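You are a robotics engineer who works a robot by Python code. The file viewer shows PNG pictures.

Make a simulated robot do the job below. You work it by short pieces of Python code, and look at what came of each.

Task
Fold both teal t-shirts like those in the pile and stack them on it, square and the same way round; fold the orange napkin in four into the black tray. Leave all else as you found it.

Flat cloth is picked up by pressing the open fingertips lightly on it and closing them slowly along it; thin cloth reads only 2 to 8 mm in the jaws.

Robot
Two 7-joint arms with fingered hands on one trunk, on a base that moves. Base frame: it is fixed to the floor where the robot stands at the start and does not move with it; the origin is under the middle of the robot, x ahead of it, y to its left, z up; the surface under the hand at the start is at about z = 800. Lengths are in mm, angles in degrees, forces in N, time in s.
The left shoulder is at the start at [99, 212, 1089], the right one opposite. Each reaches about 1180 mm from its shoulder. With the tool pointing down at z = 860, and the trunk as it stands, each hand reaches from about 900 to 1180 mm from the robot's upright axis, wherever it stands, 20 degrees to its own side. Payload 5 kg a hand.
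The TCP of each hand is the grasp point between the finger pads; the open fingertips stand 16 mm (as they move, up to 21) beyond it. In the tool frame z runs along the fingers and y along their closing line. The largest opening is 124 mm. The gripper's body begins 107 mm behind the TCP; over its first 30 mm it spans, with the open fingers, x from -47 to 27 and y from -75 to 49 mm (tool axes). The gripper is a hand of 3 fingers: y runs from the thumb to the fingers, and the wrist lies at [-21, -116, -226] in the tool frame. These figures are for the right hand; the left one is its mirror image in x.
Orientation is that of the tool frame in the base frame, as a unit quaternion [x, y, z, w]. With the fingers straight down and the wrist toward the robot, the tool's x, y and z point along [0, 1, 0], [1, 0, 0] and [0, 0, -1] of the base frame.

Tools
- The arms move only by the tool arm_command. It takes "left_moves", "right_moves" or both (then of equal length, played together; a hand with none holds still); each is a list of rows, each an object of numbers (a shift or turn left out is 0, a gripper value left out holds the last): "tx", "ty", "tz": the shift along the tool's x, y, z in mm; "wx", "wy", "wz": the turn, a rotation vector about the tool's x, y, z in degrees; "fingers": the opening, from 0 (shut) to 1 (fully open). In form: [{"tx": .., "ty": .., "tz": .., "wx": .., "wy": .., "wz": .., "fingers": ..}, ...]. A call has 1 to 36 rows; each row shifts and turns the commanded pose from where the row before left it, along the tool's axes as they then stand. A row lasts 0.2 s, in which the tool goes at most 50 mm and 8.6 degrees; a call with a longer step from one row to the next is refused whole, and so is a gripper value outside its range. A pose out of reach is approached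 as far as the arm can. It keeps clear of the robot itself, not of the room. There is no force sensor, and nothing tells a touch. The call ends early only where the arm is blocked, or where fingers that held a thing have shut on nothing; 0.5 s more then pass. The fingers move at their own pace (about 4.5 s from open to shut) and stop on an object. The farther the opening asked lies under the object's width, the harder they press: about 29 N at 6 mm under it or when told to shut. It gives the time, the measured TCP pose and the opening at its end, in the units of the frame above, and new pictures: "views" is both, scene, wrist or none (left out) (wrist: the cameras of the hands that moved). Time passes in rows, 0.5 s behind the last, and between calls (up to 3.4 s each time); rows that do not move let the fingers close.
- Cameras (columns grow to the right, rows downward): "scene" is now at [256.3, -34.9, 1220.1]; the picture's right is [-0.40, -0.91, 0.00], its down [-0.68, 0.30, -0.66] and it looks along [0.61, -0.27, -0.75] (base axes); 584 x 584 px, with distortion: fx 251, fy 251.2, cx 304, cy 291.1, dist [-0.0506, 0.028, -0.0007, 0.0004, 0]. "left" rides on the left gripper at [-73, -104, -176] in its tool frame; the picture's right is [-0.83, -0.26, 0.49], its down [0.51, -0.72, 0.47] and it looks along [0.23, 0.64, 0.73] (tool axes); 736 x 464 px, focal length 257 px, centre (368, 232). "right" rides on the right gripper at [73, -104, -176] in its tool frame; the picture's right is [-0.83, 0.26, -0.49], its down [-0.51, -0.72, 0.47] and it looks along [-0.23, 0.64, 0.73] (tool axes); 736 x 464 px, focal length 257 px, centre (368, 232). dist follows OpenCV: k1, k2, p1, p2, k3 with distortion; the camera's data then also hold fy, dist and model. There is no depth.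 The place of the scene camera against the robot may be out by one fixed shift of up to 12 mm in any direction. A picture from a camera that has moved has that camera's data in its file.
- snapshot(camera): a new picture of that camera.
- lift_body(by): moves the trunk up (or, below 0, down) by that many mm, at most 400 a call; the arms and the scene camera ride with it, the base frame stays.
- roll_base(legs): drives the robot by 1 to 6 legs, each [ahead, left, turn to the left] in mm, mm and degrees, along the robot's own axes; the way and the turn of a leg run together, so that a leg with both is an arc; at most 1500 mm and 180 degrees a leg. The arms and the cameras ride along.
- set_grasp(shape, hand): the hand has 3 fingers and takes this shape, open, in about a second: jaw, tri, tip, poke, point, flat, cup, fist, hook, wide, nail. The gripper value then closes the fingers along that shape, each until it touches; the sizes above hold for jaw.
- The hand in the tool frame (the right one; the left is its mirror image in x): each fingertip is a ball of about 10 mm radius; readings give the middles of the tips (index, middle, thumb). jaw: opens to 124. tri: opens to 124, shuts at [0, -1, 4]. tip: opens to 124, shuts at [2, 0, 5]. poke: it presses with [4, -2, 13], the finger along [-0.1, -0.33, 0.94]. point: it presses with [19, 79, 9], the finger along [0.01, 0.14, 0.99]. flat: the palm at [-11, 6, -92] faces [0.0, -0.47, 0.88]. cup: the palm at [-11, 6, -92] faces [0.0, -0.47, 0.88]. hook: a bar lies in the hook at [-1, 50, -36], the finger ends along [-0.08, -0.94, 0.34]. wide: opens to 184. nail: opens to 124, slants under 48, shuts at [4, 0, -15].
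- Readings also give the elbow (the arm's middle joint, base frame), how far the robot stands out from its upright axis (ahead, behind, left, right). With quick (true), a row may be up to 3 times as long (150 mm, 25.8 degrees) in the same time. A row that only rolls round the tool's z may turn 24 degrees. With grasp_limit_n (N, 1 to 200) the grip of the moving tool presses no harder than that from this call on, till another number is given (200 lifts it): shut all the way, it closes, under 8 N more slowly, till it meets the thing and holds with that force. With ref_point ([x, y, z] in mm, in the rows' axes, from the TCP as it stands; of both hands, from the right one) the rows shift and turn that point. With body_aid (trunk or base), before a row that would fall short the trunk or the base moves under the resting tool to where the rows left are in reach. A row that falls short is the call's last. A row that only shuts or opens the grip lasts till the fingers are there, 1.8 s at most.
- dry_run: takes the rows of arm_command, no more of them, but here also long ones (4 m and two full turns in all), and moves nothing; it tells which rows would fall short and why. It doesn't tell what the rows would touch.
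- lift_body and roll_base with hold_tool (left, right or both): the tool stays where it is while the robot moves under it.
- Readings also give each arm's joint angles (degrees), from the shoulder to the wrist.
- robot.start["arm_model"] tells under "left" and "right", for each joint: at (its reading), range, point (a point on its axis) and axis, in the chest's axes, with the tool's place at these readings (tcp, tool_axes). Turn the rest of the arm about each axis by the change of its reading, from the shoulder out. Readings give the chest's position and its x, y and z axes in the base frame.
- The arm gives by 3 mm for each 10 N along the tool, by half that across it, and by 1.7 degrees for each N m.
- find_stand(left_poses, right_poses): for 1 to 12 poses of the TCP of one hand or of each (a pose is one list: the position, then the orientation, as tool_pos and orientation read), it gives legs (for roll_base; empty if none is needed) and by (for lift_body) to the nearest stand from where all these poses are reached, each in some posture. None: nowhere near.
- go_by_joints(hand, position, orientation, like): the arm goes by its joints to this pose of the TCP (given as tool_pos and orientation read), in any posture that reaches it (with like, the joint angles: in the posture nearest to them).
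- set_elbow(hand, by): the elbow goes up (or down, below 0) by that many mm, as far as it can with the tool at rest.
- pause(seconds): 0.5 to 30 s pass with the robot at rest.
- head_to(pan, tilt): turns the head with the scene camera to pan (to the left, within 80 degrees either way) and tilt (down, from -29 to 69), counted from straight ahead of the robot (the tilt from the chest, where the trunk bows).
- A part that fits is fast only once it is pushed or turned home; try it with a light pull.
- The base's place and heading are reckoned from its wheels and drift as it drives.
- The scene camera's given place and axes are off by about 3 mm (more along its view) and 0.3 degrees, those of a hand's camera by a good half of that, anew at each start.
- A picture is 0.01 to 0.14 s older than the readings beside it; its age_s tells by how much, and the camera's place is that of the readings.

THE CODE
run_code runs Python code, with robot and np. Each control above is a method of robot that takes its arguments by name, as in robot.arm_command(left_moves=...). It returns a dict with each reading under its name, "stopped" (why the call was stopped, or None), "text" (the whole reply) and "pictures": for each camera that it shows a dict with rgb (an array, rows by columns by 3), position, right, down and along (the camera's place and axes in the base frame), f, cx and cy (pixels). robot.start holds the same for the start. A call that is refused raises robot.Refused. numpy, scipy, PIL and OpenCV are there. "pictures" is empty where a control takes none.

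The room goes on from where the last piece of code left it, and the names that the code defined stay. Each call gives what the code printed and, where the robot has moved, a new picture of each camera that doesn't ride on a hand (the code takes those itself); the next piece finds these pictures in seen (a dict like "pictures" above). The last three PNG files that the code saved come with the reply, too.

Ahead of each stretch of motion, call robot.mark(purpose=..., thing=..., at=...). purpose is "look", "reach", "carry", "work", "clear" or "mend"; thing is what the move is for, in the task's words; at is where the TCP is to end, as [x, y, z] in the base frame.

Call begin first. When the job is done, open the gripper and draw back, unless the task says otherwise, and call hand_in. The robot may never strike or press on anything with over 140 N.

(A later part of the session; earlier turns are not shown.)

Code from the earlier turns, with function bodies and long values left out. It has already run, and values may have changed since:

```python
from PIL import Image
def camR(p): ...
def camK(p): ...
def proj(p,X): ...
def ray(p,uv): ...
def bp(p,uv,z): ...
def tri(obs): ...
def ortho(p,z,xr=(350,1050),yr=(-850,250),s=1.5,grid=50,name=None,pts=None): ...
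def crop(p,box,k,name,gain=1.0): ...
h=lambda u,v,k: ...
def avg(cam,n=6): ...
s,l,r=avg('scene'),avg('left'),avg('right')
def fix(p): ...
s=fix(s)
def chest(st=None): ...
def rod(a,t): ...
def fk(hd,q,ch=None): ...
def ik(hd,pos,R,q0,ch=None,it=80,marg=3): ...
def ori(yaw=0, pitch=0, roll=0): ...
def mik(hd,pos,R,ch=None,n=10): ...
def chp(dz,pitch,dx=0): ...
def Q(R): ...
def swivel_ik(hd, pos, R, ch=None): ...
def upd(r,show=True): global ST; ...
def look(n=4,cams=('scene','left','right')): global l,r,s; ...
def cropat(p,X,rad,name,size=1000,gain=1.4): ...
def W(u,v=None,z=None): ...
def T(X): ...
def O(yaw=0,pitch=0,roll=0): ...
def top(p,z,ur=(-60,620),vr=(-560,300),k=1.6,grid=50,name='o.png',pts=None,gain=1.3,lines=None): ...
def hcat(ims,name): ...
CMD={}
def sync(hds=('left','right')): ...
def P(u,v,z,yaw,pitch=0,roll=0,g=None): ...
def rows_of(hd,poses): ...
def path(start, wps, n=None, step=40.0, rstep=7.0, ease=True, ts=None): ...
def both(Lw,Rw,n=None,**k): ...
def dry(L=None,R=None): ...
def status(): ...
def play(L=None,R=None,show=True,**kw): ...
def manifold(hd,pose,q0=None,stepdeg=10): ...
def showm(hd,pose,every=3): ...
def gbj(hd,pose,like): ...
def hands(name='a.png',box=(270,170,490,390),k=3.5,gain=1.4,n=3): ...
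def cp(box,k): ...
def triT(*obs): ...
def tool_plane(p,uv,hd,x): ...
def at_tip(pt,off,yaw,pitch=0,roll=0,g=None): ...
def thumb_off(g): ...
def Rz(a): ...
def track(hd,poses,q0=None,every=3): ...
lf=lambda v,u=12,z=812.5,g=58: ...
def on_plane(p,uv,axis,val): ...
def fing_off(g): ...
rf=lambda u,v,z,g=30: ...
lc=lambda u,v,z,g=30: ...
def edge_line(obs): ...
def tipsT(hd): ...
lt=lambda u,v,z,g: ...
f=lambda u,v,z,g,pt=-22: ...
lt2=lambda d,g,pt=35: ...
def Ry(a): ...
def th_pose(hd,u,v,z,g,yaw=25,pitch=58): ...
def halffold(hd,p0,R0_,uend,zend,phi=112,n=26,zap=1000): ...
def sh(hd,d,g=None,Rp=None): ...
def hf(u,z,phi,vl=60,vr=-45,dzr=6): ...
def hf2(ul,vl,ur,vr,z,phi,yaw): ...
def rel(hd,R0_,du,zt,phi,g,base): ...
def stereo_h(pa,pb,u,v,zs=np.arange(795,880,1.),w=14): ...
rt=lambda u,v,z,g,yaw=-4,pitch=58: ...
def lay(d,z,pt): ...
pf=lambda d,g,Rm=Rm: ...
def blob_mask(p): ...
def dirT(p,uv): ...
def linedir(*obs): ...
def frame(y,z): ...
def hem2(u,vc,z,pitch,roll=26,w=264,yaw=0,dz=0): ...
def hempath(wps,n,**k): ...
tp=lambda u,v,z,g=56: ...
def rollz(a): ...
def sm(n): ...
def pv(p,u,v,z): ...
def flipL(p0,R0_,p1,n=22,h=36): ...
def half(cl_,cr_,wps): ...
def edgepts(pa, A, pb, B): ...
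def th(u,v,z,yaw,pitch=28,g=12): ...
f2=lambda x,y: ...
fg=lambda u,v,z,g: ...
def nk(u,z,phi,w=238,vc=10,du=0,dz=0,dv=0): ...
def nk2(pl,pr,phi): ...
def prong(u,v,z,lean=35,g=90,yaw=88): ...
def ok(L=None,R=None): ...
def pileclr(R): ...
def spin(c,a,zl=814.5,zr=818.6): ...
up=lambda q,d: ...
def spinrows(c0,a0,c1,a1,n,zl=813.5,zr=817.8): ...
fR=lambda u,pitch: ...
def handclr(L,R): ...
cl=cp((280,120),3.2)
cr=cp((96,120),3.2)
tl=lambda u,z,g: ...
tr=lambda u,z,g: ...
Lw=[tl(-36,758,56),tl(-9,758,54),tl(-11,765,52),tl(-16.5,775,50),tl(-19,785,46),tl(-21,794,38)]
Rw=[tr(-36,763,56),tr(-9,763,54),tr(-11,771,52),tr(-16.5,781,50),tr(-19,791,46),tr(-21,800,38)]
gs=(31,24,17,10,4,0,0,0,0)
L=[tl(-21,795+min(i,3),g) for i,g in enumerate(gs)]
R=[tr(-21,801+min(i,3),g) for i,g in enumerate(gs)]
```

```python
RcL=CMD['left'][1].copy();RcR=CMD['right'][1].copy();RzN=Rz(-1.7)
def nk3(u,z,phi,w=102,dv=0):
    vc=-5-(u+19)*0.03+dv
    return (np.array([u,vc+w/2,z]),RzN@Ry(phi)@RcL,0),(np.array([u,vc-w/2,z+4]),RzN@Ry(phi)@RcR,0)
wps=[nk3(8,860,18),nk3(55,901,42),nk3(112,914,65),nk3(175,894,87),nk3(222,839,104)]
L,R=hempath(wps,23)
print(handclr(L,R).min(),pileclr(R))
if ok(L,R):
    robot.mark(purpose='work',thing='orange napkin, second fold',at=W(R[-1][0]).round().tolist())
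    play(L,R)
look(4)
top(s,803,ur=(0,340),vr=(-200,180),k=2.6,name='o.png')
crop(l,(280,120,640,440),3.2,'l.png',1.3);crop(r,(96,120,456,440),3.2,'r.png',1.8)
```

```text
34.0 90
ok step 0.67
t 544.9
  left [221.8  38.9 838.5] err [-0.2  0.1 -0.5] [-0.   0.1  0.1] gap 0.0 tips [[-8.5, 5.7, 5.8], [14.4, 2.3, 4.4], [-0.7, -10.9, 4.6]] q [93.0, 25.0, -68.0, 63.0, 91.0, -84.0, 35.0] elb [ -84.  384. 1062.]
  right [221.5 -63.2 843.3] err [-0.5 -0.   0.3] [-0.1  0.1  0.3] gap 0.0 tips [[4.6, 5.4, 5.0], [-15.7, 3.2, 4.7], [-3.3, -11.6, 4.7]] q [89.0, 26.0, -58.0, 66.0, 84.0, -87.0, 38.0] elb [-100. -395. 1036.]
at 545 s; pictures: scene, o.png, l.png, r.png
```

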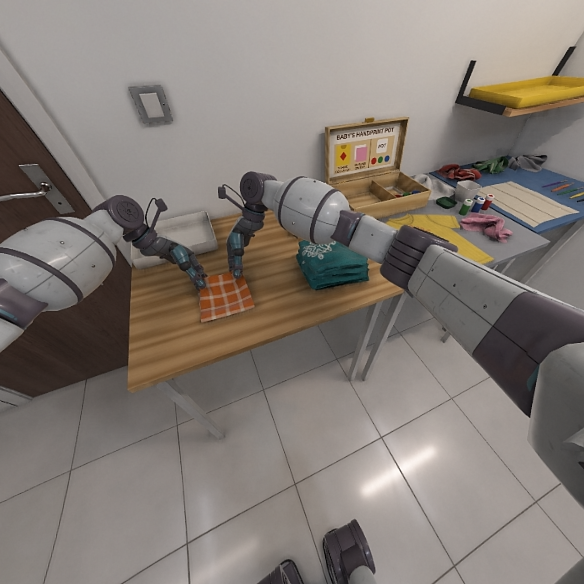

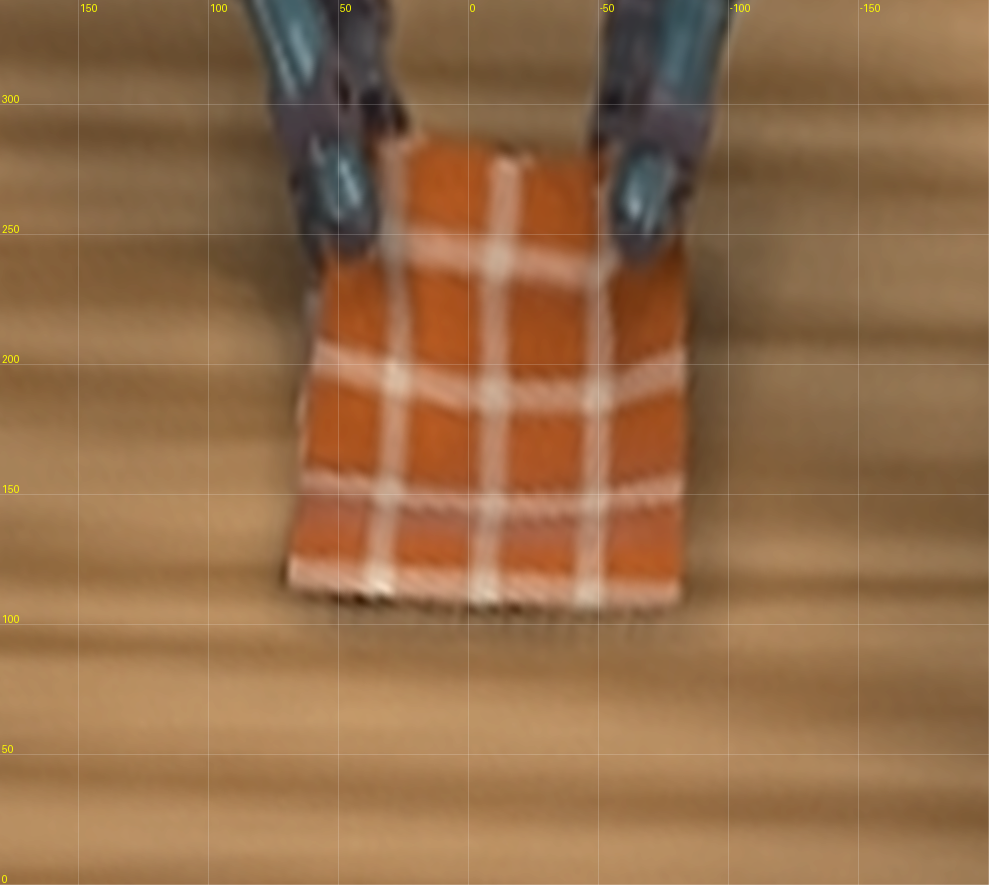

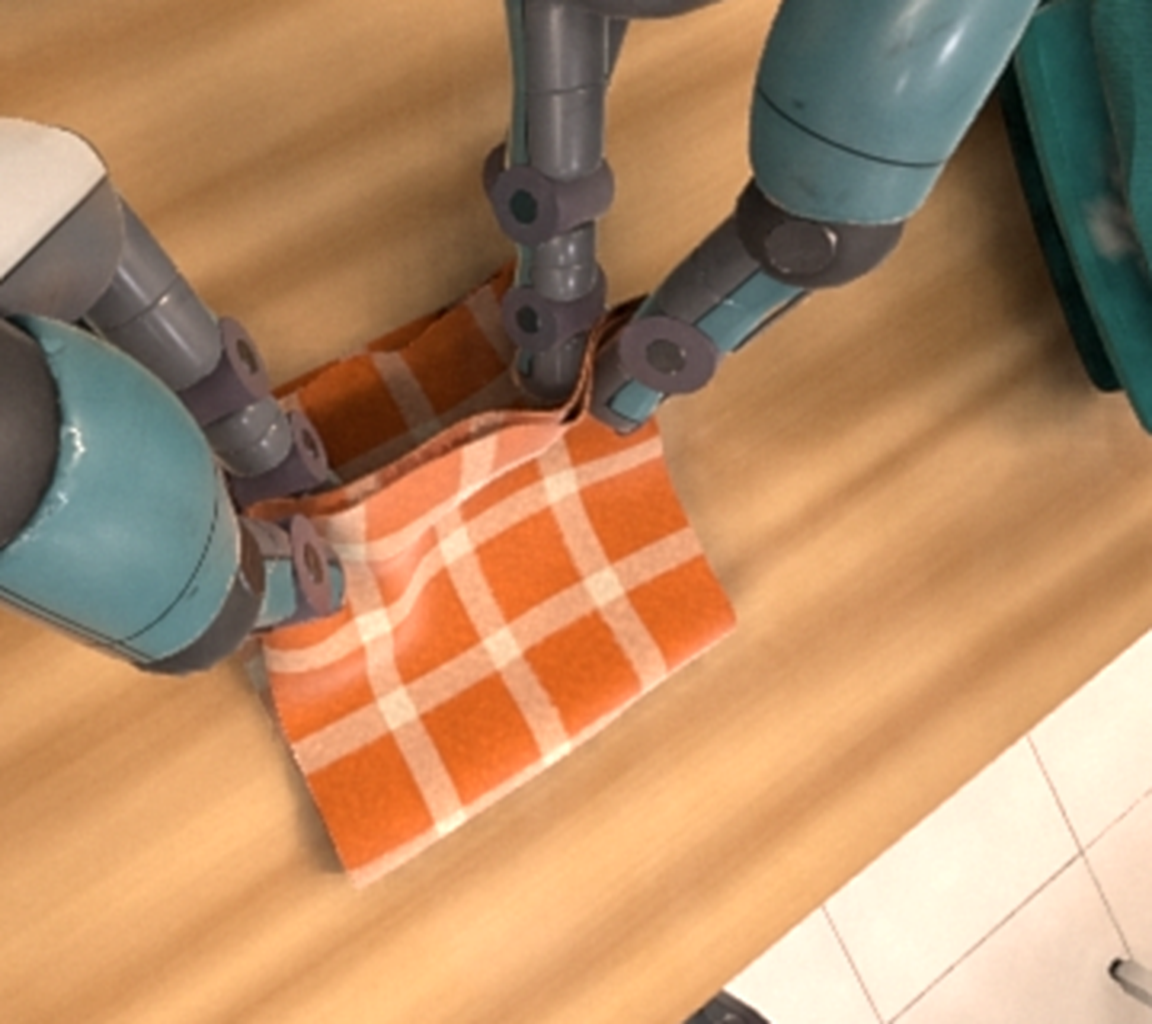

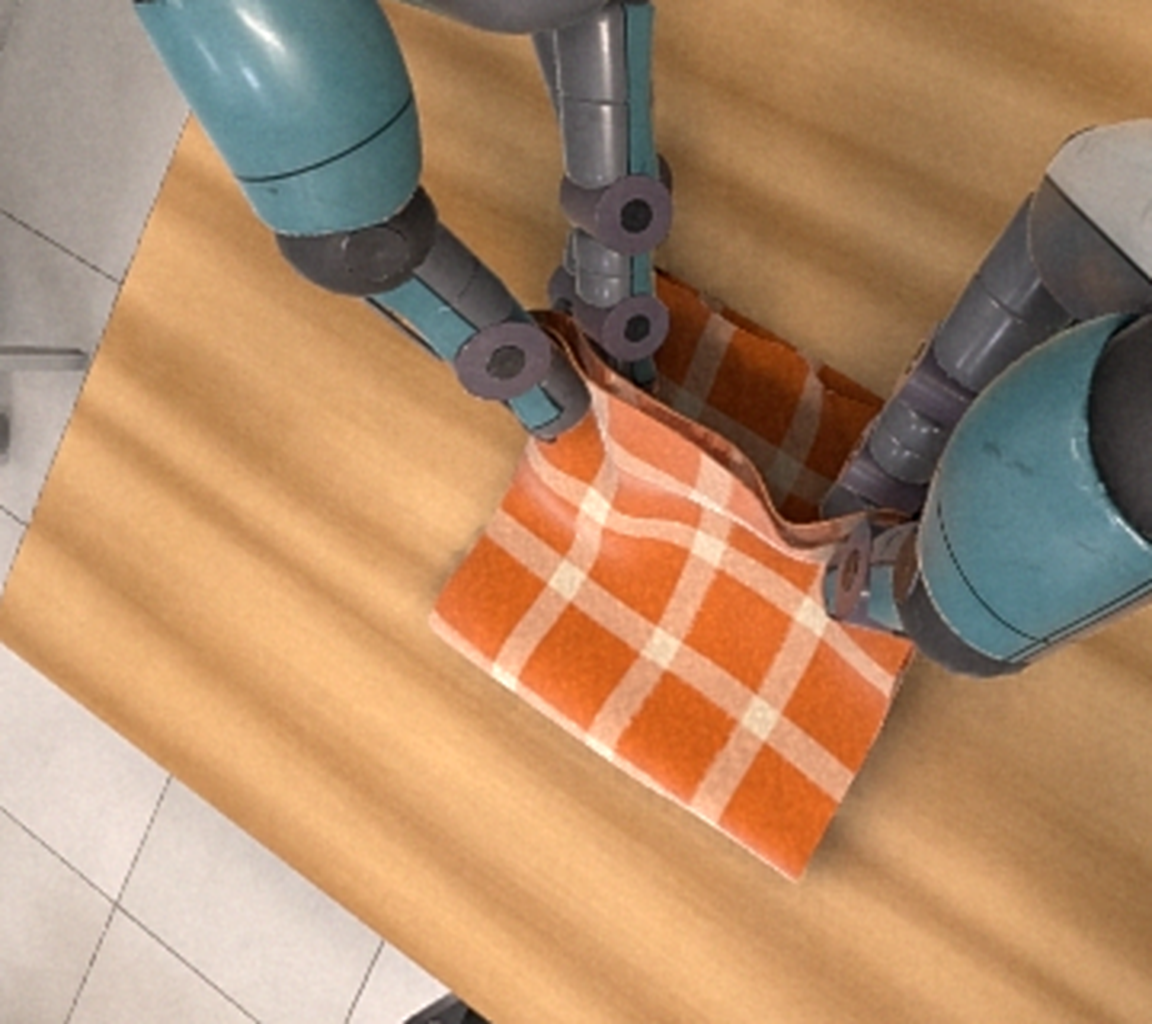

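```python
cl=cp((280,120),3.2);cr=cp((96,120),3.2)
for nm,a,b in (('s4c3',(397,708),(567,582)),('s4c2',(503,648),(660,648)),('s4c1',(605,585),(760,718)),('s5c2',(455,542),(708,548)),('far c2',(386,355),(812,366)),('far c3',(287,398),(722,318)),('fold L',(357,884),(431,620)),('fold R',(737,627),(795,880))):
    print(nm,triT((l,cl(*a)),(r,cr(*b))))
```

```text
s4c3 (array([143.1,  28.6, 797.9]), [0.8, 0.7])
s4c2 (array([140.1, -11.3, 798.1]), [0.8, 0.7])
s4c1 (array([139.1, -52. , 800.5]), [0.3, 0.2])
s5c2 (array([179.6, -12.8, 801. ]), [0.3, 0.2])
far c2 (array([246.2, -19.8, 805.5]), [2.7, 2.7])
far c3 (array([248.3,  13.9, 804.9]), [1.4, 1.3])
fold L (array([109.1,  65.7, 805.6]), [2.1, 1.7])
fold R (array([104.6, -84.2, 807.7]), [0.2, 0.1])
at 545 s; pictures: none, as the robot has not moved
```

```python
def rel(hd,sg):
    p,Rm,_=CMD[hd]
    o=[(p+[3,0,0],Rm,0),(p+[4,0,1],Rm,10),(p+[4,0,2],Rm,24),(p+[4,0,2],Rm,26),(p+[5,0,2],Rm,26)]
    return o+path(o[-1],[(p+[40,3*sg,5],Rm,26),(p+[50,8*sg,50],Ry(-12)@Rm,60)],n=9,ts=[0,1,2])
L,R=rel('left',1),rel('right',-1)
if ok(L,R):
    robot.mark(purpose='clear',thing='orange napkin',at=W(R[-1][0]).round().tolist())
    play(L,R)
look(4)
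top(s,803,ur=(40,340),vr=(-180,160),k=3,name='o.png')
crop(l,(280,160,640,464),3.2,'l.png',1.3);crop(r,(96,160,456,464),3.2,'r.png',1.8)
```

```text
ok step 0.37
t 548.7
  left [272.6  46.8 888.2] err [ 0.6  0.1 -0.8] [-0.2  0.1 -0.1] gap 57.1 tips [[-7.3, 40.2, 5.6], [15.1, 39.4, 4.5], [0.9, -40.7, 4.4]] q [97.0, 26.0, -67.0, 65.0, 87.0, -78.0, 33.0] elb [ -78.  393. 1089.]
  right [272.1 -71.4 893.1] err [ 0.1 -0.2  0.1] [ 0.2  0.  -0.1] gap 57.1 tips [[9.9, 38.9, 4.9], [-16.0, 38.9, 4.7], [0.8, -39.7, 4.7]] q [92.0, 27.0, -57.0, 68.0, 81.0, -82.0, 35.0] elb [ -92. -404. 1062.]
at 549 s; pictures: scene, o.png, l.png, r.png
```

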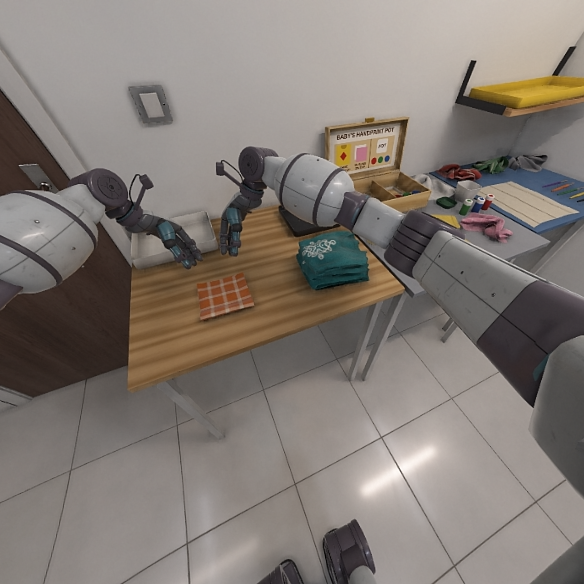

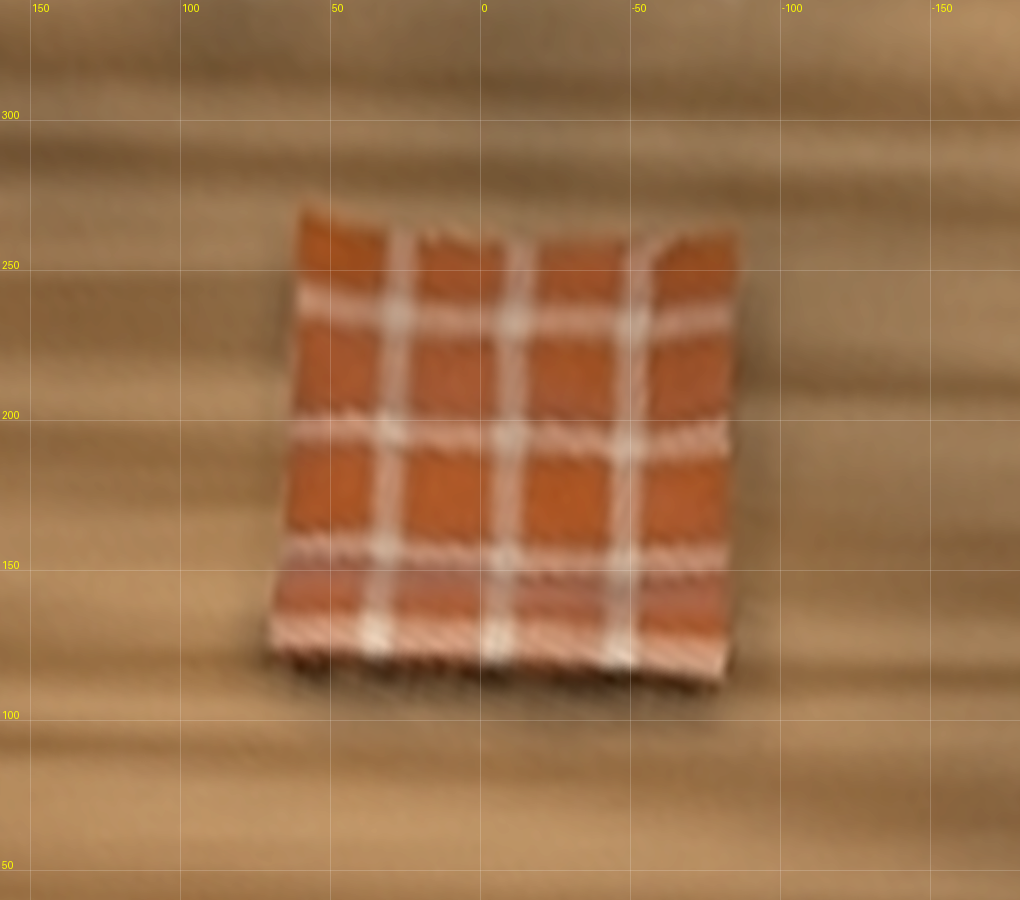

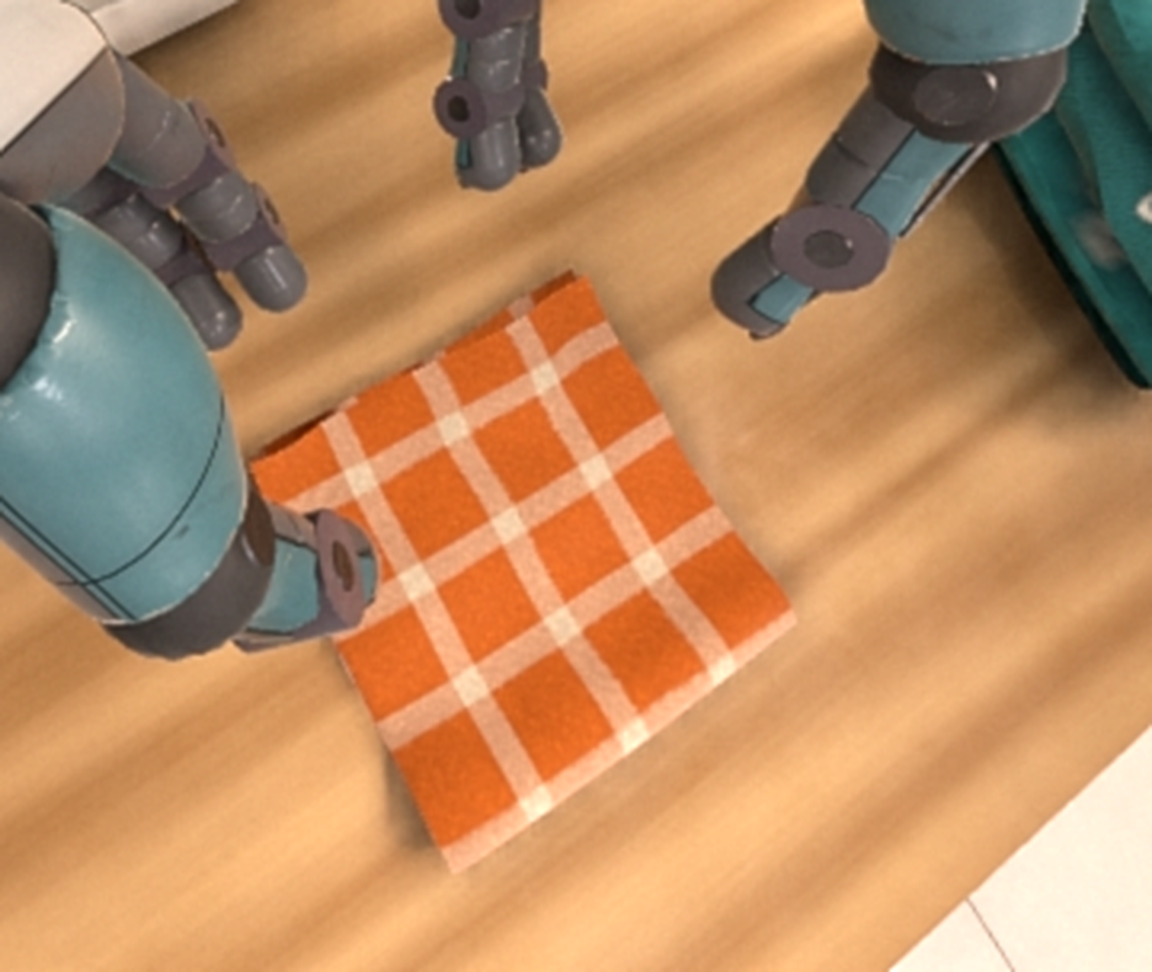

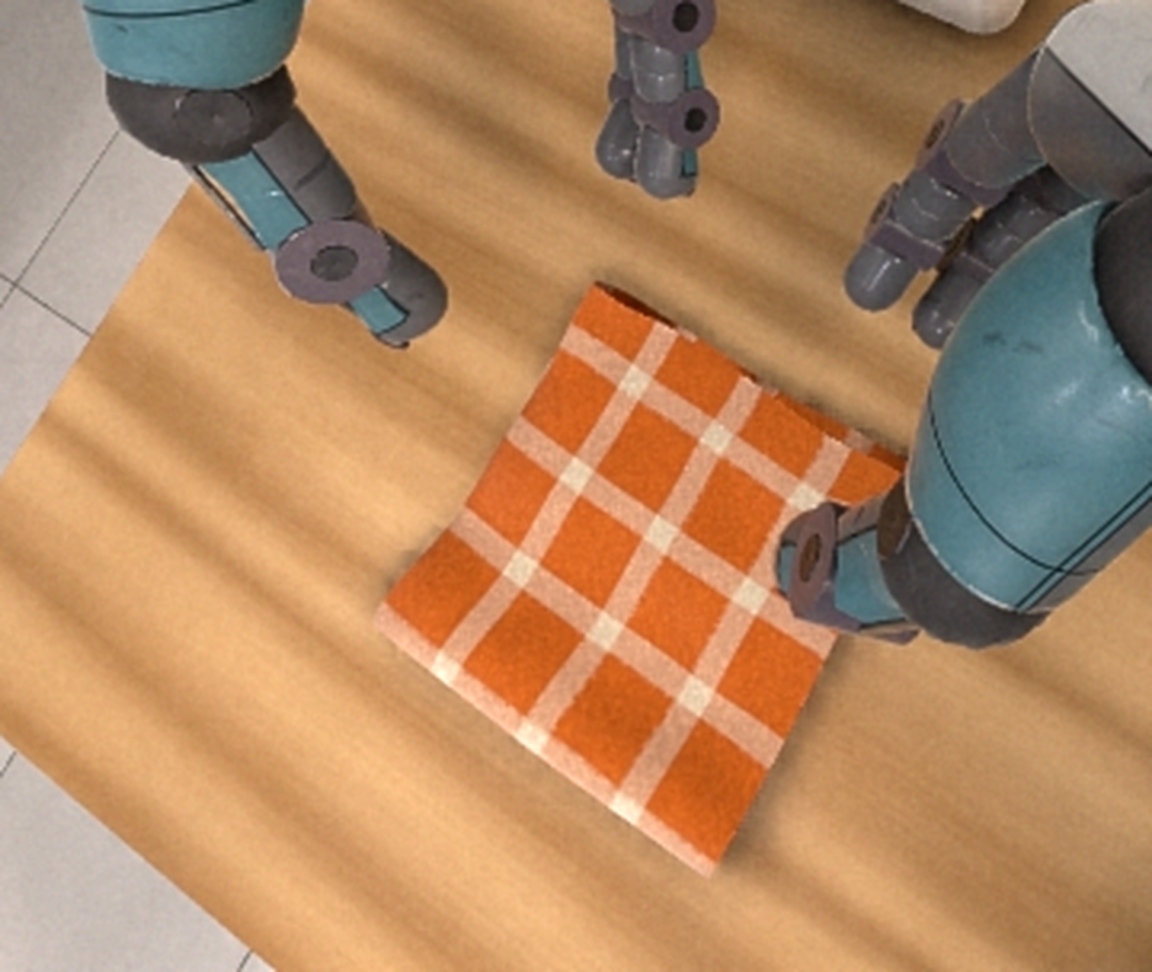

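```python
VC=-75
Rw=[P(170,-120,900,8,-14,g=60),rt(-30,-100,850,56,yaw=4,pitch=22),rt(-70,VC-8,805,56,yaw=1,pitch=44),rt(-50,VC,764,54,yaw=0)]
Lw=[P(235,20,880,-62,-10,g=76),P(197,-10,845,-90,0,g=76),P(196,-10,816,-92.5,0,g=76)]
R=path(CMD['right'],Rw,n=22,ts=[0,3,7.5,10.5,12.5]);L=[CMD['left']]*3+path(CMD['left'],Lw,n=19,ts=[0,3,5.5,6.8])
print(handclr(L,R),pileclr(R))
if ok(L,R):
    robot.mark(purpose='reach',thing='folded orange napkin',at=W(L[-1][0]).round().tolist())
    play(L,R)
look(6)
top(s,803,ur=(40,340),vr=(-180,160),k=3,name='l.png')
hcat([top(s,825,ur=(330,610),vr=(-560,-270),k=2.6,grid=20,name=None,gain=2.2),top(s,804,ur=(330,610),vr=(-560,-270),k=2.6,grid=20,name=None,gain=2.2)],'o.png')
Image.fromarray(l['rgb']).resize((1472,928)).save('r.png')
```

```text
[ 56.  72.  92. 102. 101.  98.  92.  89.  92. 100. 112. 128. 143. 156.
 168. 177. 183. 184. 186. 187. 185. 184.] 90
ok step 0.97
t 553.6
  left [196.4  -9.9 816.9] err [0.4 0.1 0.9] [-0.3 -0.  -0.1] gap 74.8 tips [[-8.2, 48.4, 5.2], [15.0, 47.5, 5.3], [-0.7, -47.8, 3.9]] q [89.0, 28.0, -68.0, 80.0, 92.0, -68.0, -51.0] elb [-105.  403. 1035.]
  right [-34.5 -75.6 798.6] err [-0.8 -0.6 -0. ] [-0.2  0.   0.3] gap 53.7 tips [[9.0, 35.6, 5.4], [-16.4, 36.9, 4.8], [-0.5, -38.0, 4.4]] q [56.0, 46.0, -92.0, 127.0, -68.0, -88.0, 99.0] elb [-324. -528.  917.]
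at 554 s; pictures: scene, l.png, o.png, r.png
```

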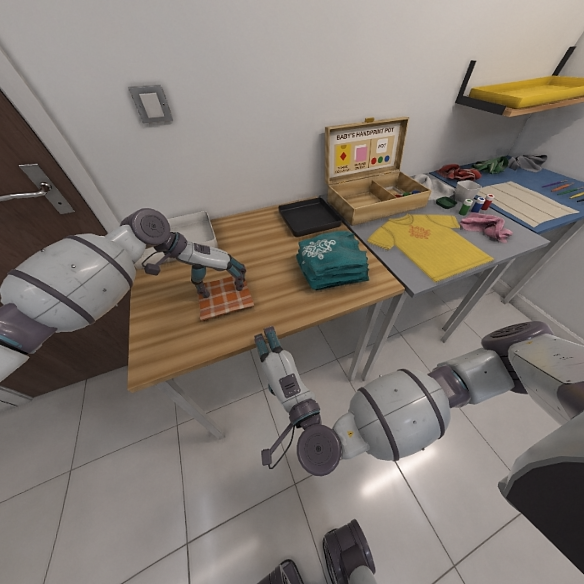

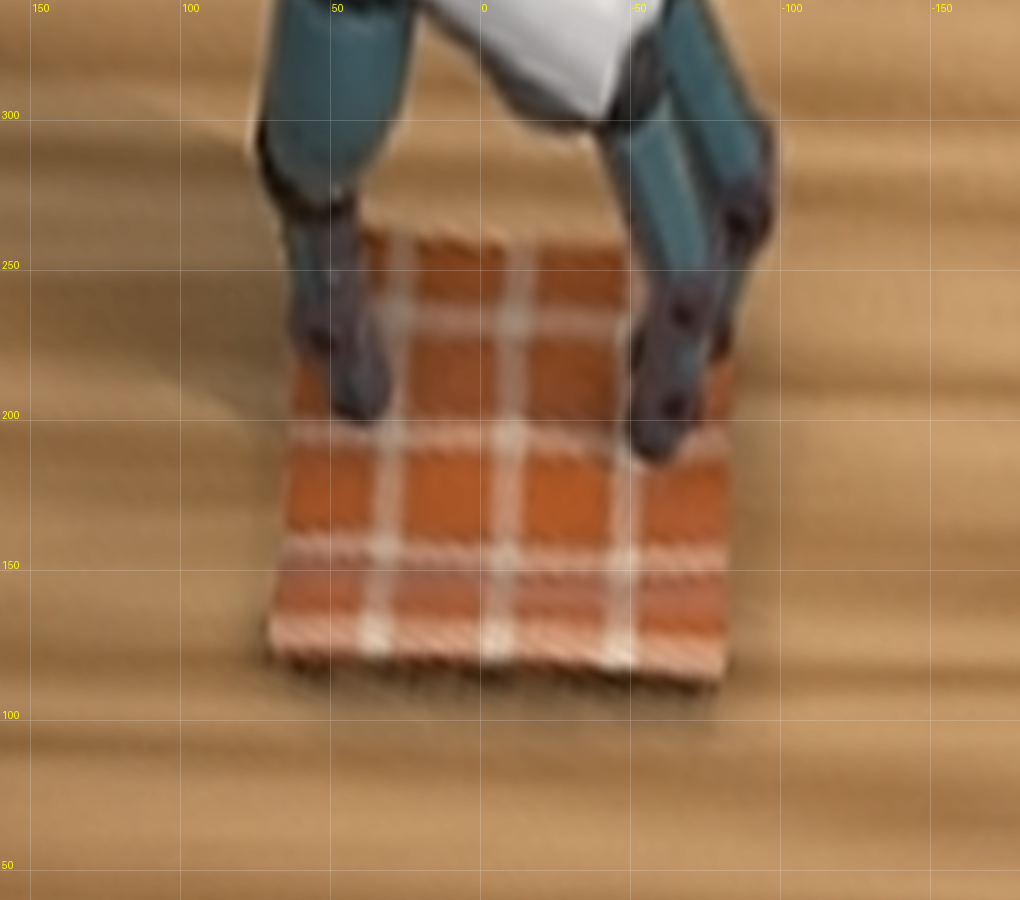

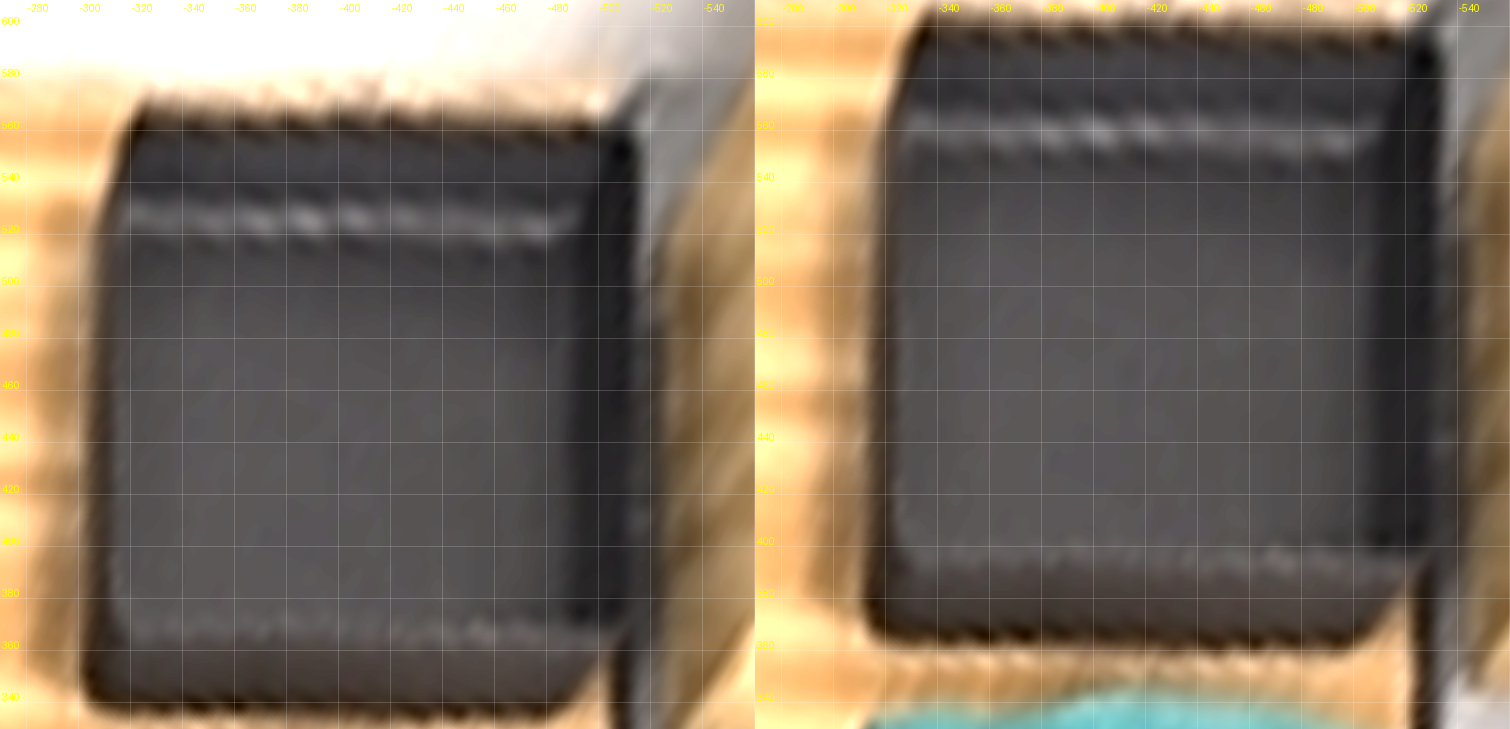

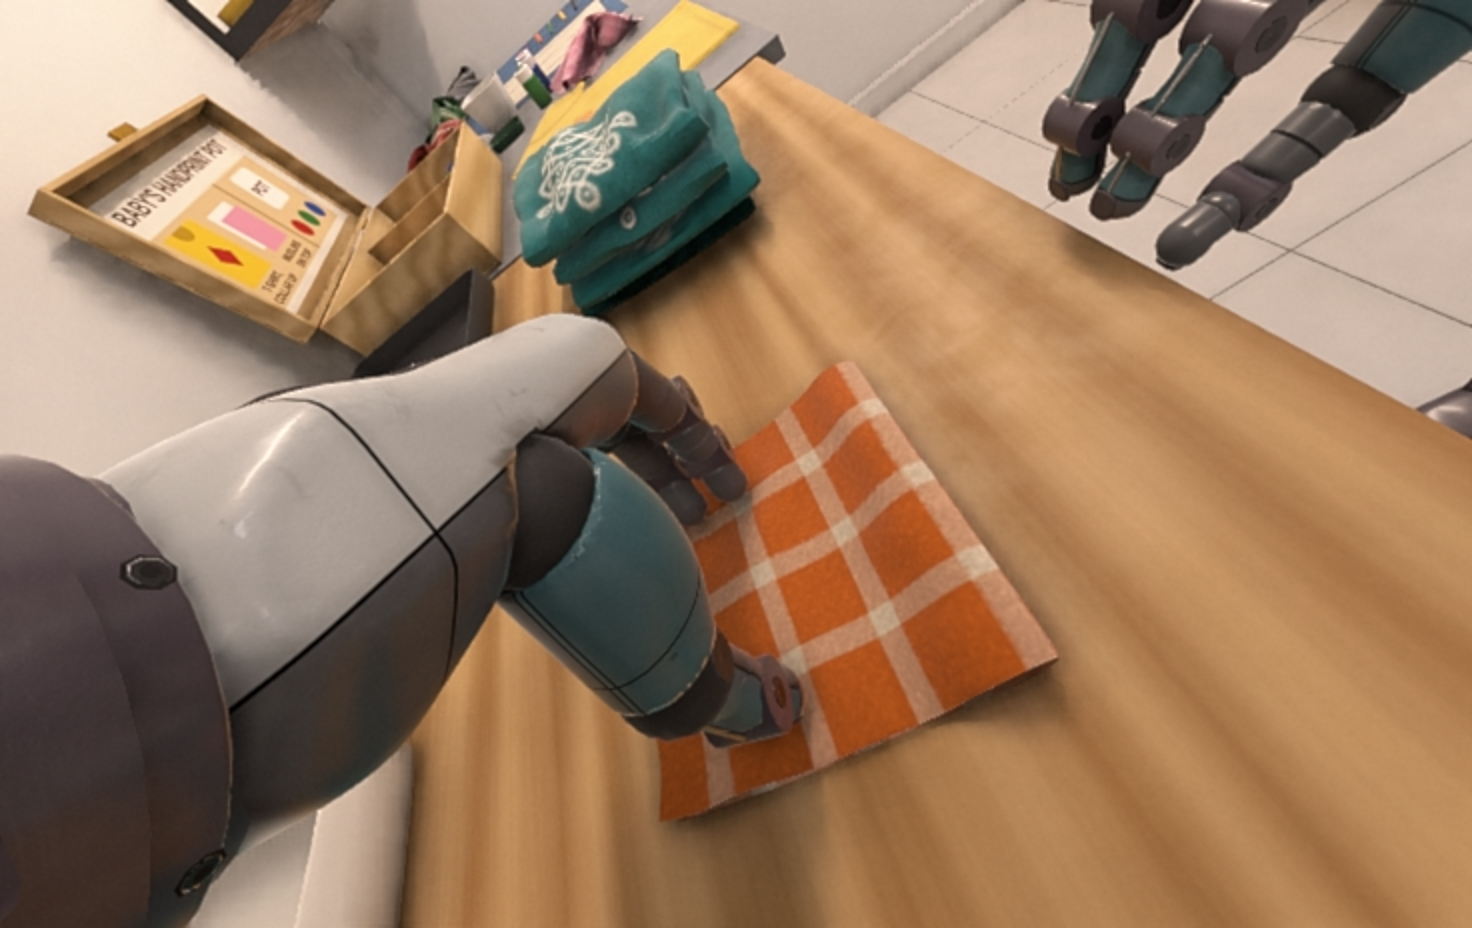

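```python
L=[P(196,-10,815,-92.5,0,g=76)];L+=path(L[0],[P(50,-76,815,-90,0,g=76)],n=12)
R=[CMD['right']]*13
print(handclr(L,R))
if ok(L):
    robot.mark(purpose='carry',thing='folded orange napkin',at=W(L[-1][0]).round().tolist())
    play(L)
look(4)
top(s,803,ur=(-80,220),vr=(-240,100),k=3,name='o.png')
crop(l,(300,100,660,420),3.2,'l.png',1.3);crop(r,(160,160,456,420),3.6,'r.png',1.8)
```

```text
[184. 179. 168. 154. 139. 125. 111.  97.  84.  71.  58.  46.  41.]
ok step 0.3
t 556.6
  left [ 50.9 -76.2 816.2] err [ 0.9 -0.2  1.2] [-0.3 -0.1 -0. ] gap 75.8 tips [[-8.4, 47.7, 4.8], [16.5, 49.1, 5.3], [-0.1, -49.1, 4.1]] q [85.0, 32.0, -72.0, 104.0, 79.0, -62.0, -27.0] elb [-133.  433. 1013.]
  right [-34.4 -75.5 798.9] err [-0.7 -0.5  0.3] [-0.2 -0.1  0.1] gap 53.7 tips [[9.0, 35.6, 5.4], [-16.4, 36.9, 4.8], [-0.5, -38.0, 4.4]] q [57.0, 46.0, -92.0, 127.0, -68.0, -88.0, 98.0] elb [-323. -529.  917.]
at 557 s; pictures: scene, o.png, l.png, r.png
```

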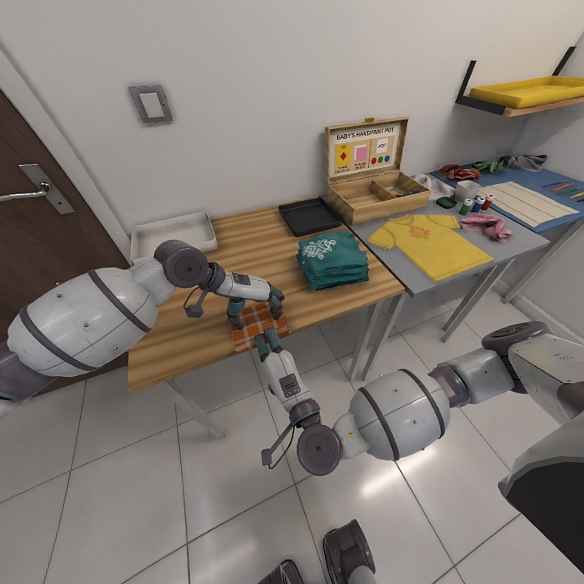

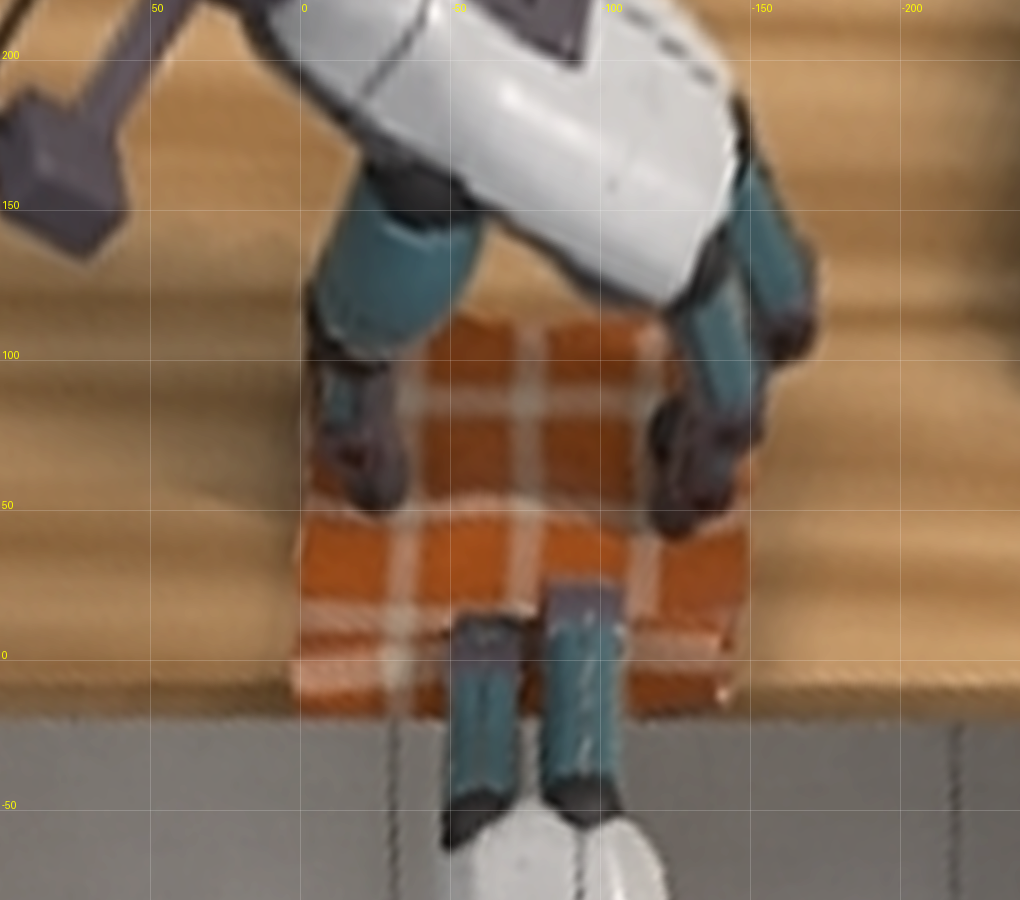

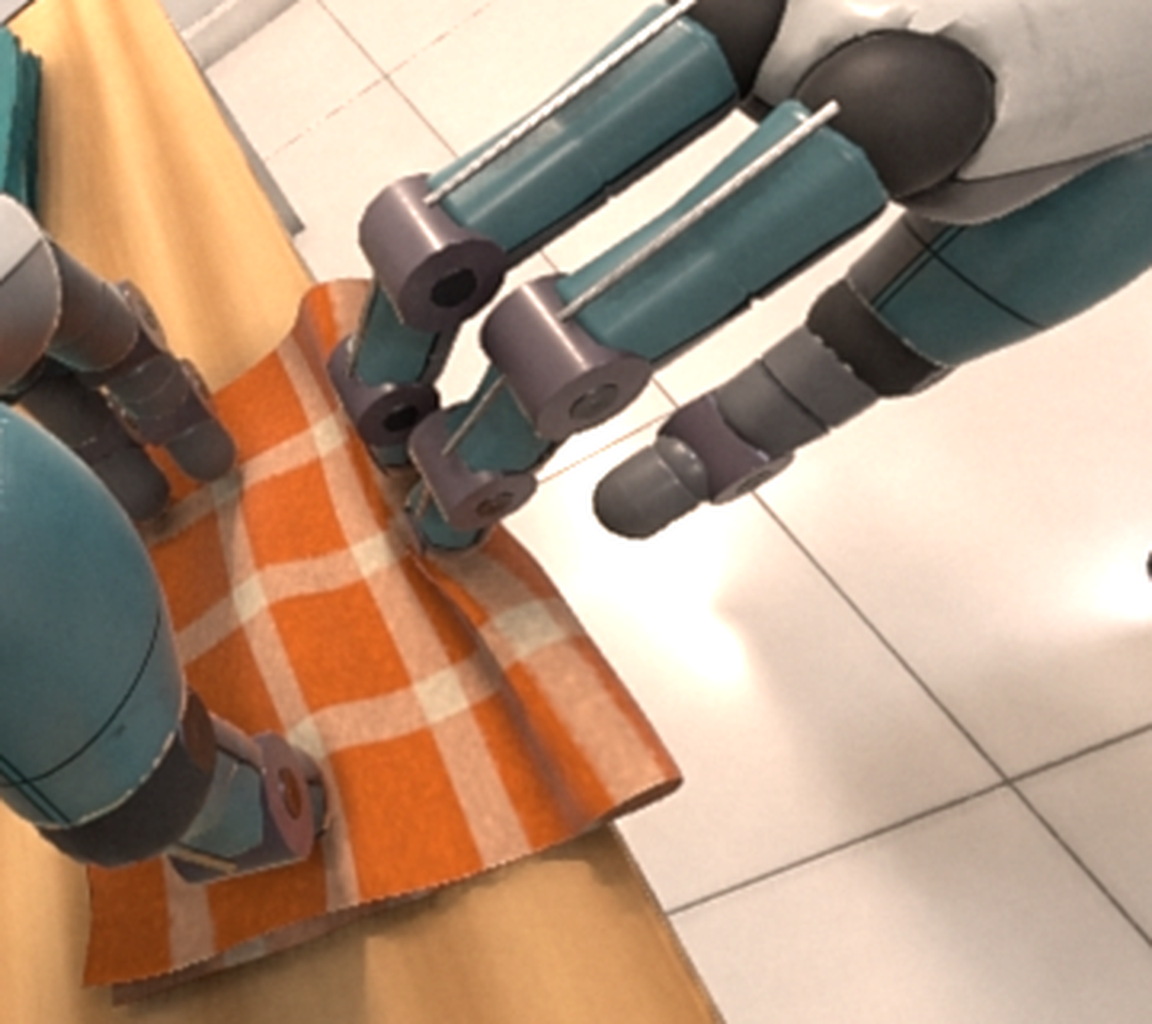

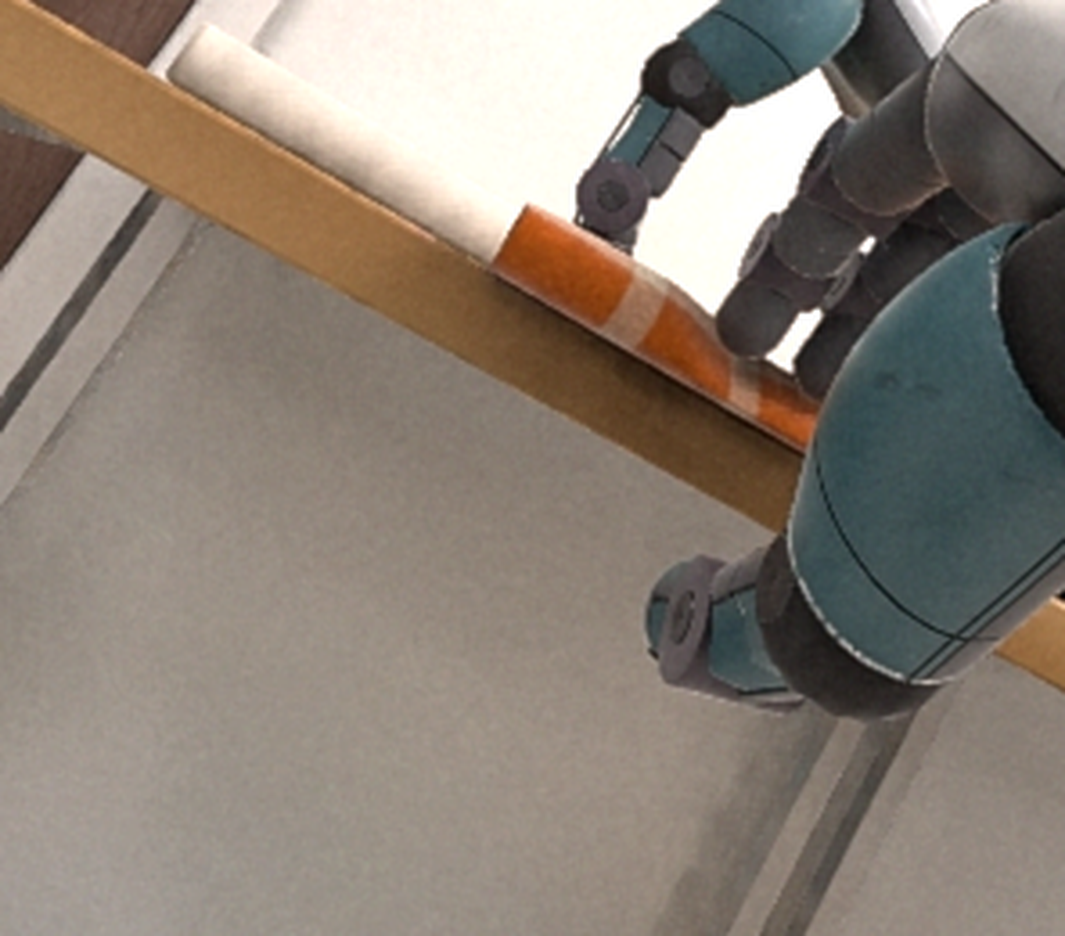

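```python
robot.mark(purpose='mend',thing='folded orange napkin, free the crease',at=W(rt(-52,VC,772,74,yaw=0)[0]).round().tolist())
R=path(CMD['right'],[rt(-52,VC,772,74,yaw=0)],n=5)
if ok(None,R): play(None,R)
look(4)
top(s,803,ur=(-80,220),vr=(-240,100),k=3,name='o.png')
crop(l,(300,100,660,420),3.2,'l.png',1.3);crop(r,(160,160,456,420),3.6,'r.png',1.8)
```

```text
ok step 0.09
t 558.0
  left [ 50.6 -76.2 816.2] err [ 0.6 -0.2  1.2] [-0.5 -0.  -0. ] gap 75.4 tips [[-8.4, 48.2, 4.7], [16.5, 49.1, 5.3], [-0.1, -49.1, 4.1]] q [85.0, 32.0, -72.0, 104.0, 79.0, -62.0, -27.0] elb [-133.  433. 1013.]
  right [-30.9 -75.3 814.8] err [-0.5 -0.3 -0.3] [-0.2  0.1  0.2] gap 71.3 tips [[9.0, 46.1, 4.8], [-16.8, 45.5, 5.8], [-0.2, -48.4, 3.1]] q [57.0, 46.0, -91.0, 128.0, -66.0, -88.0, 97.0] elb [-321. -530.  920.]
at 558 s; pictures: scene, o.png, l.png, r.png
```

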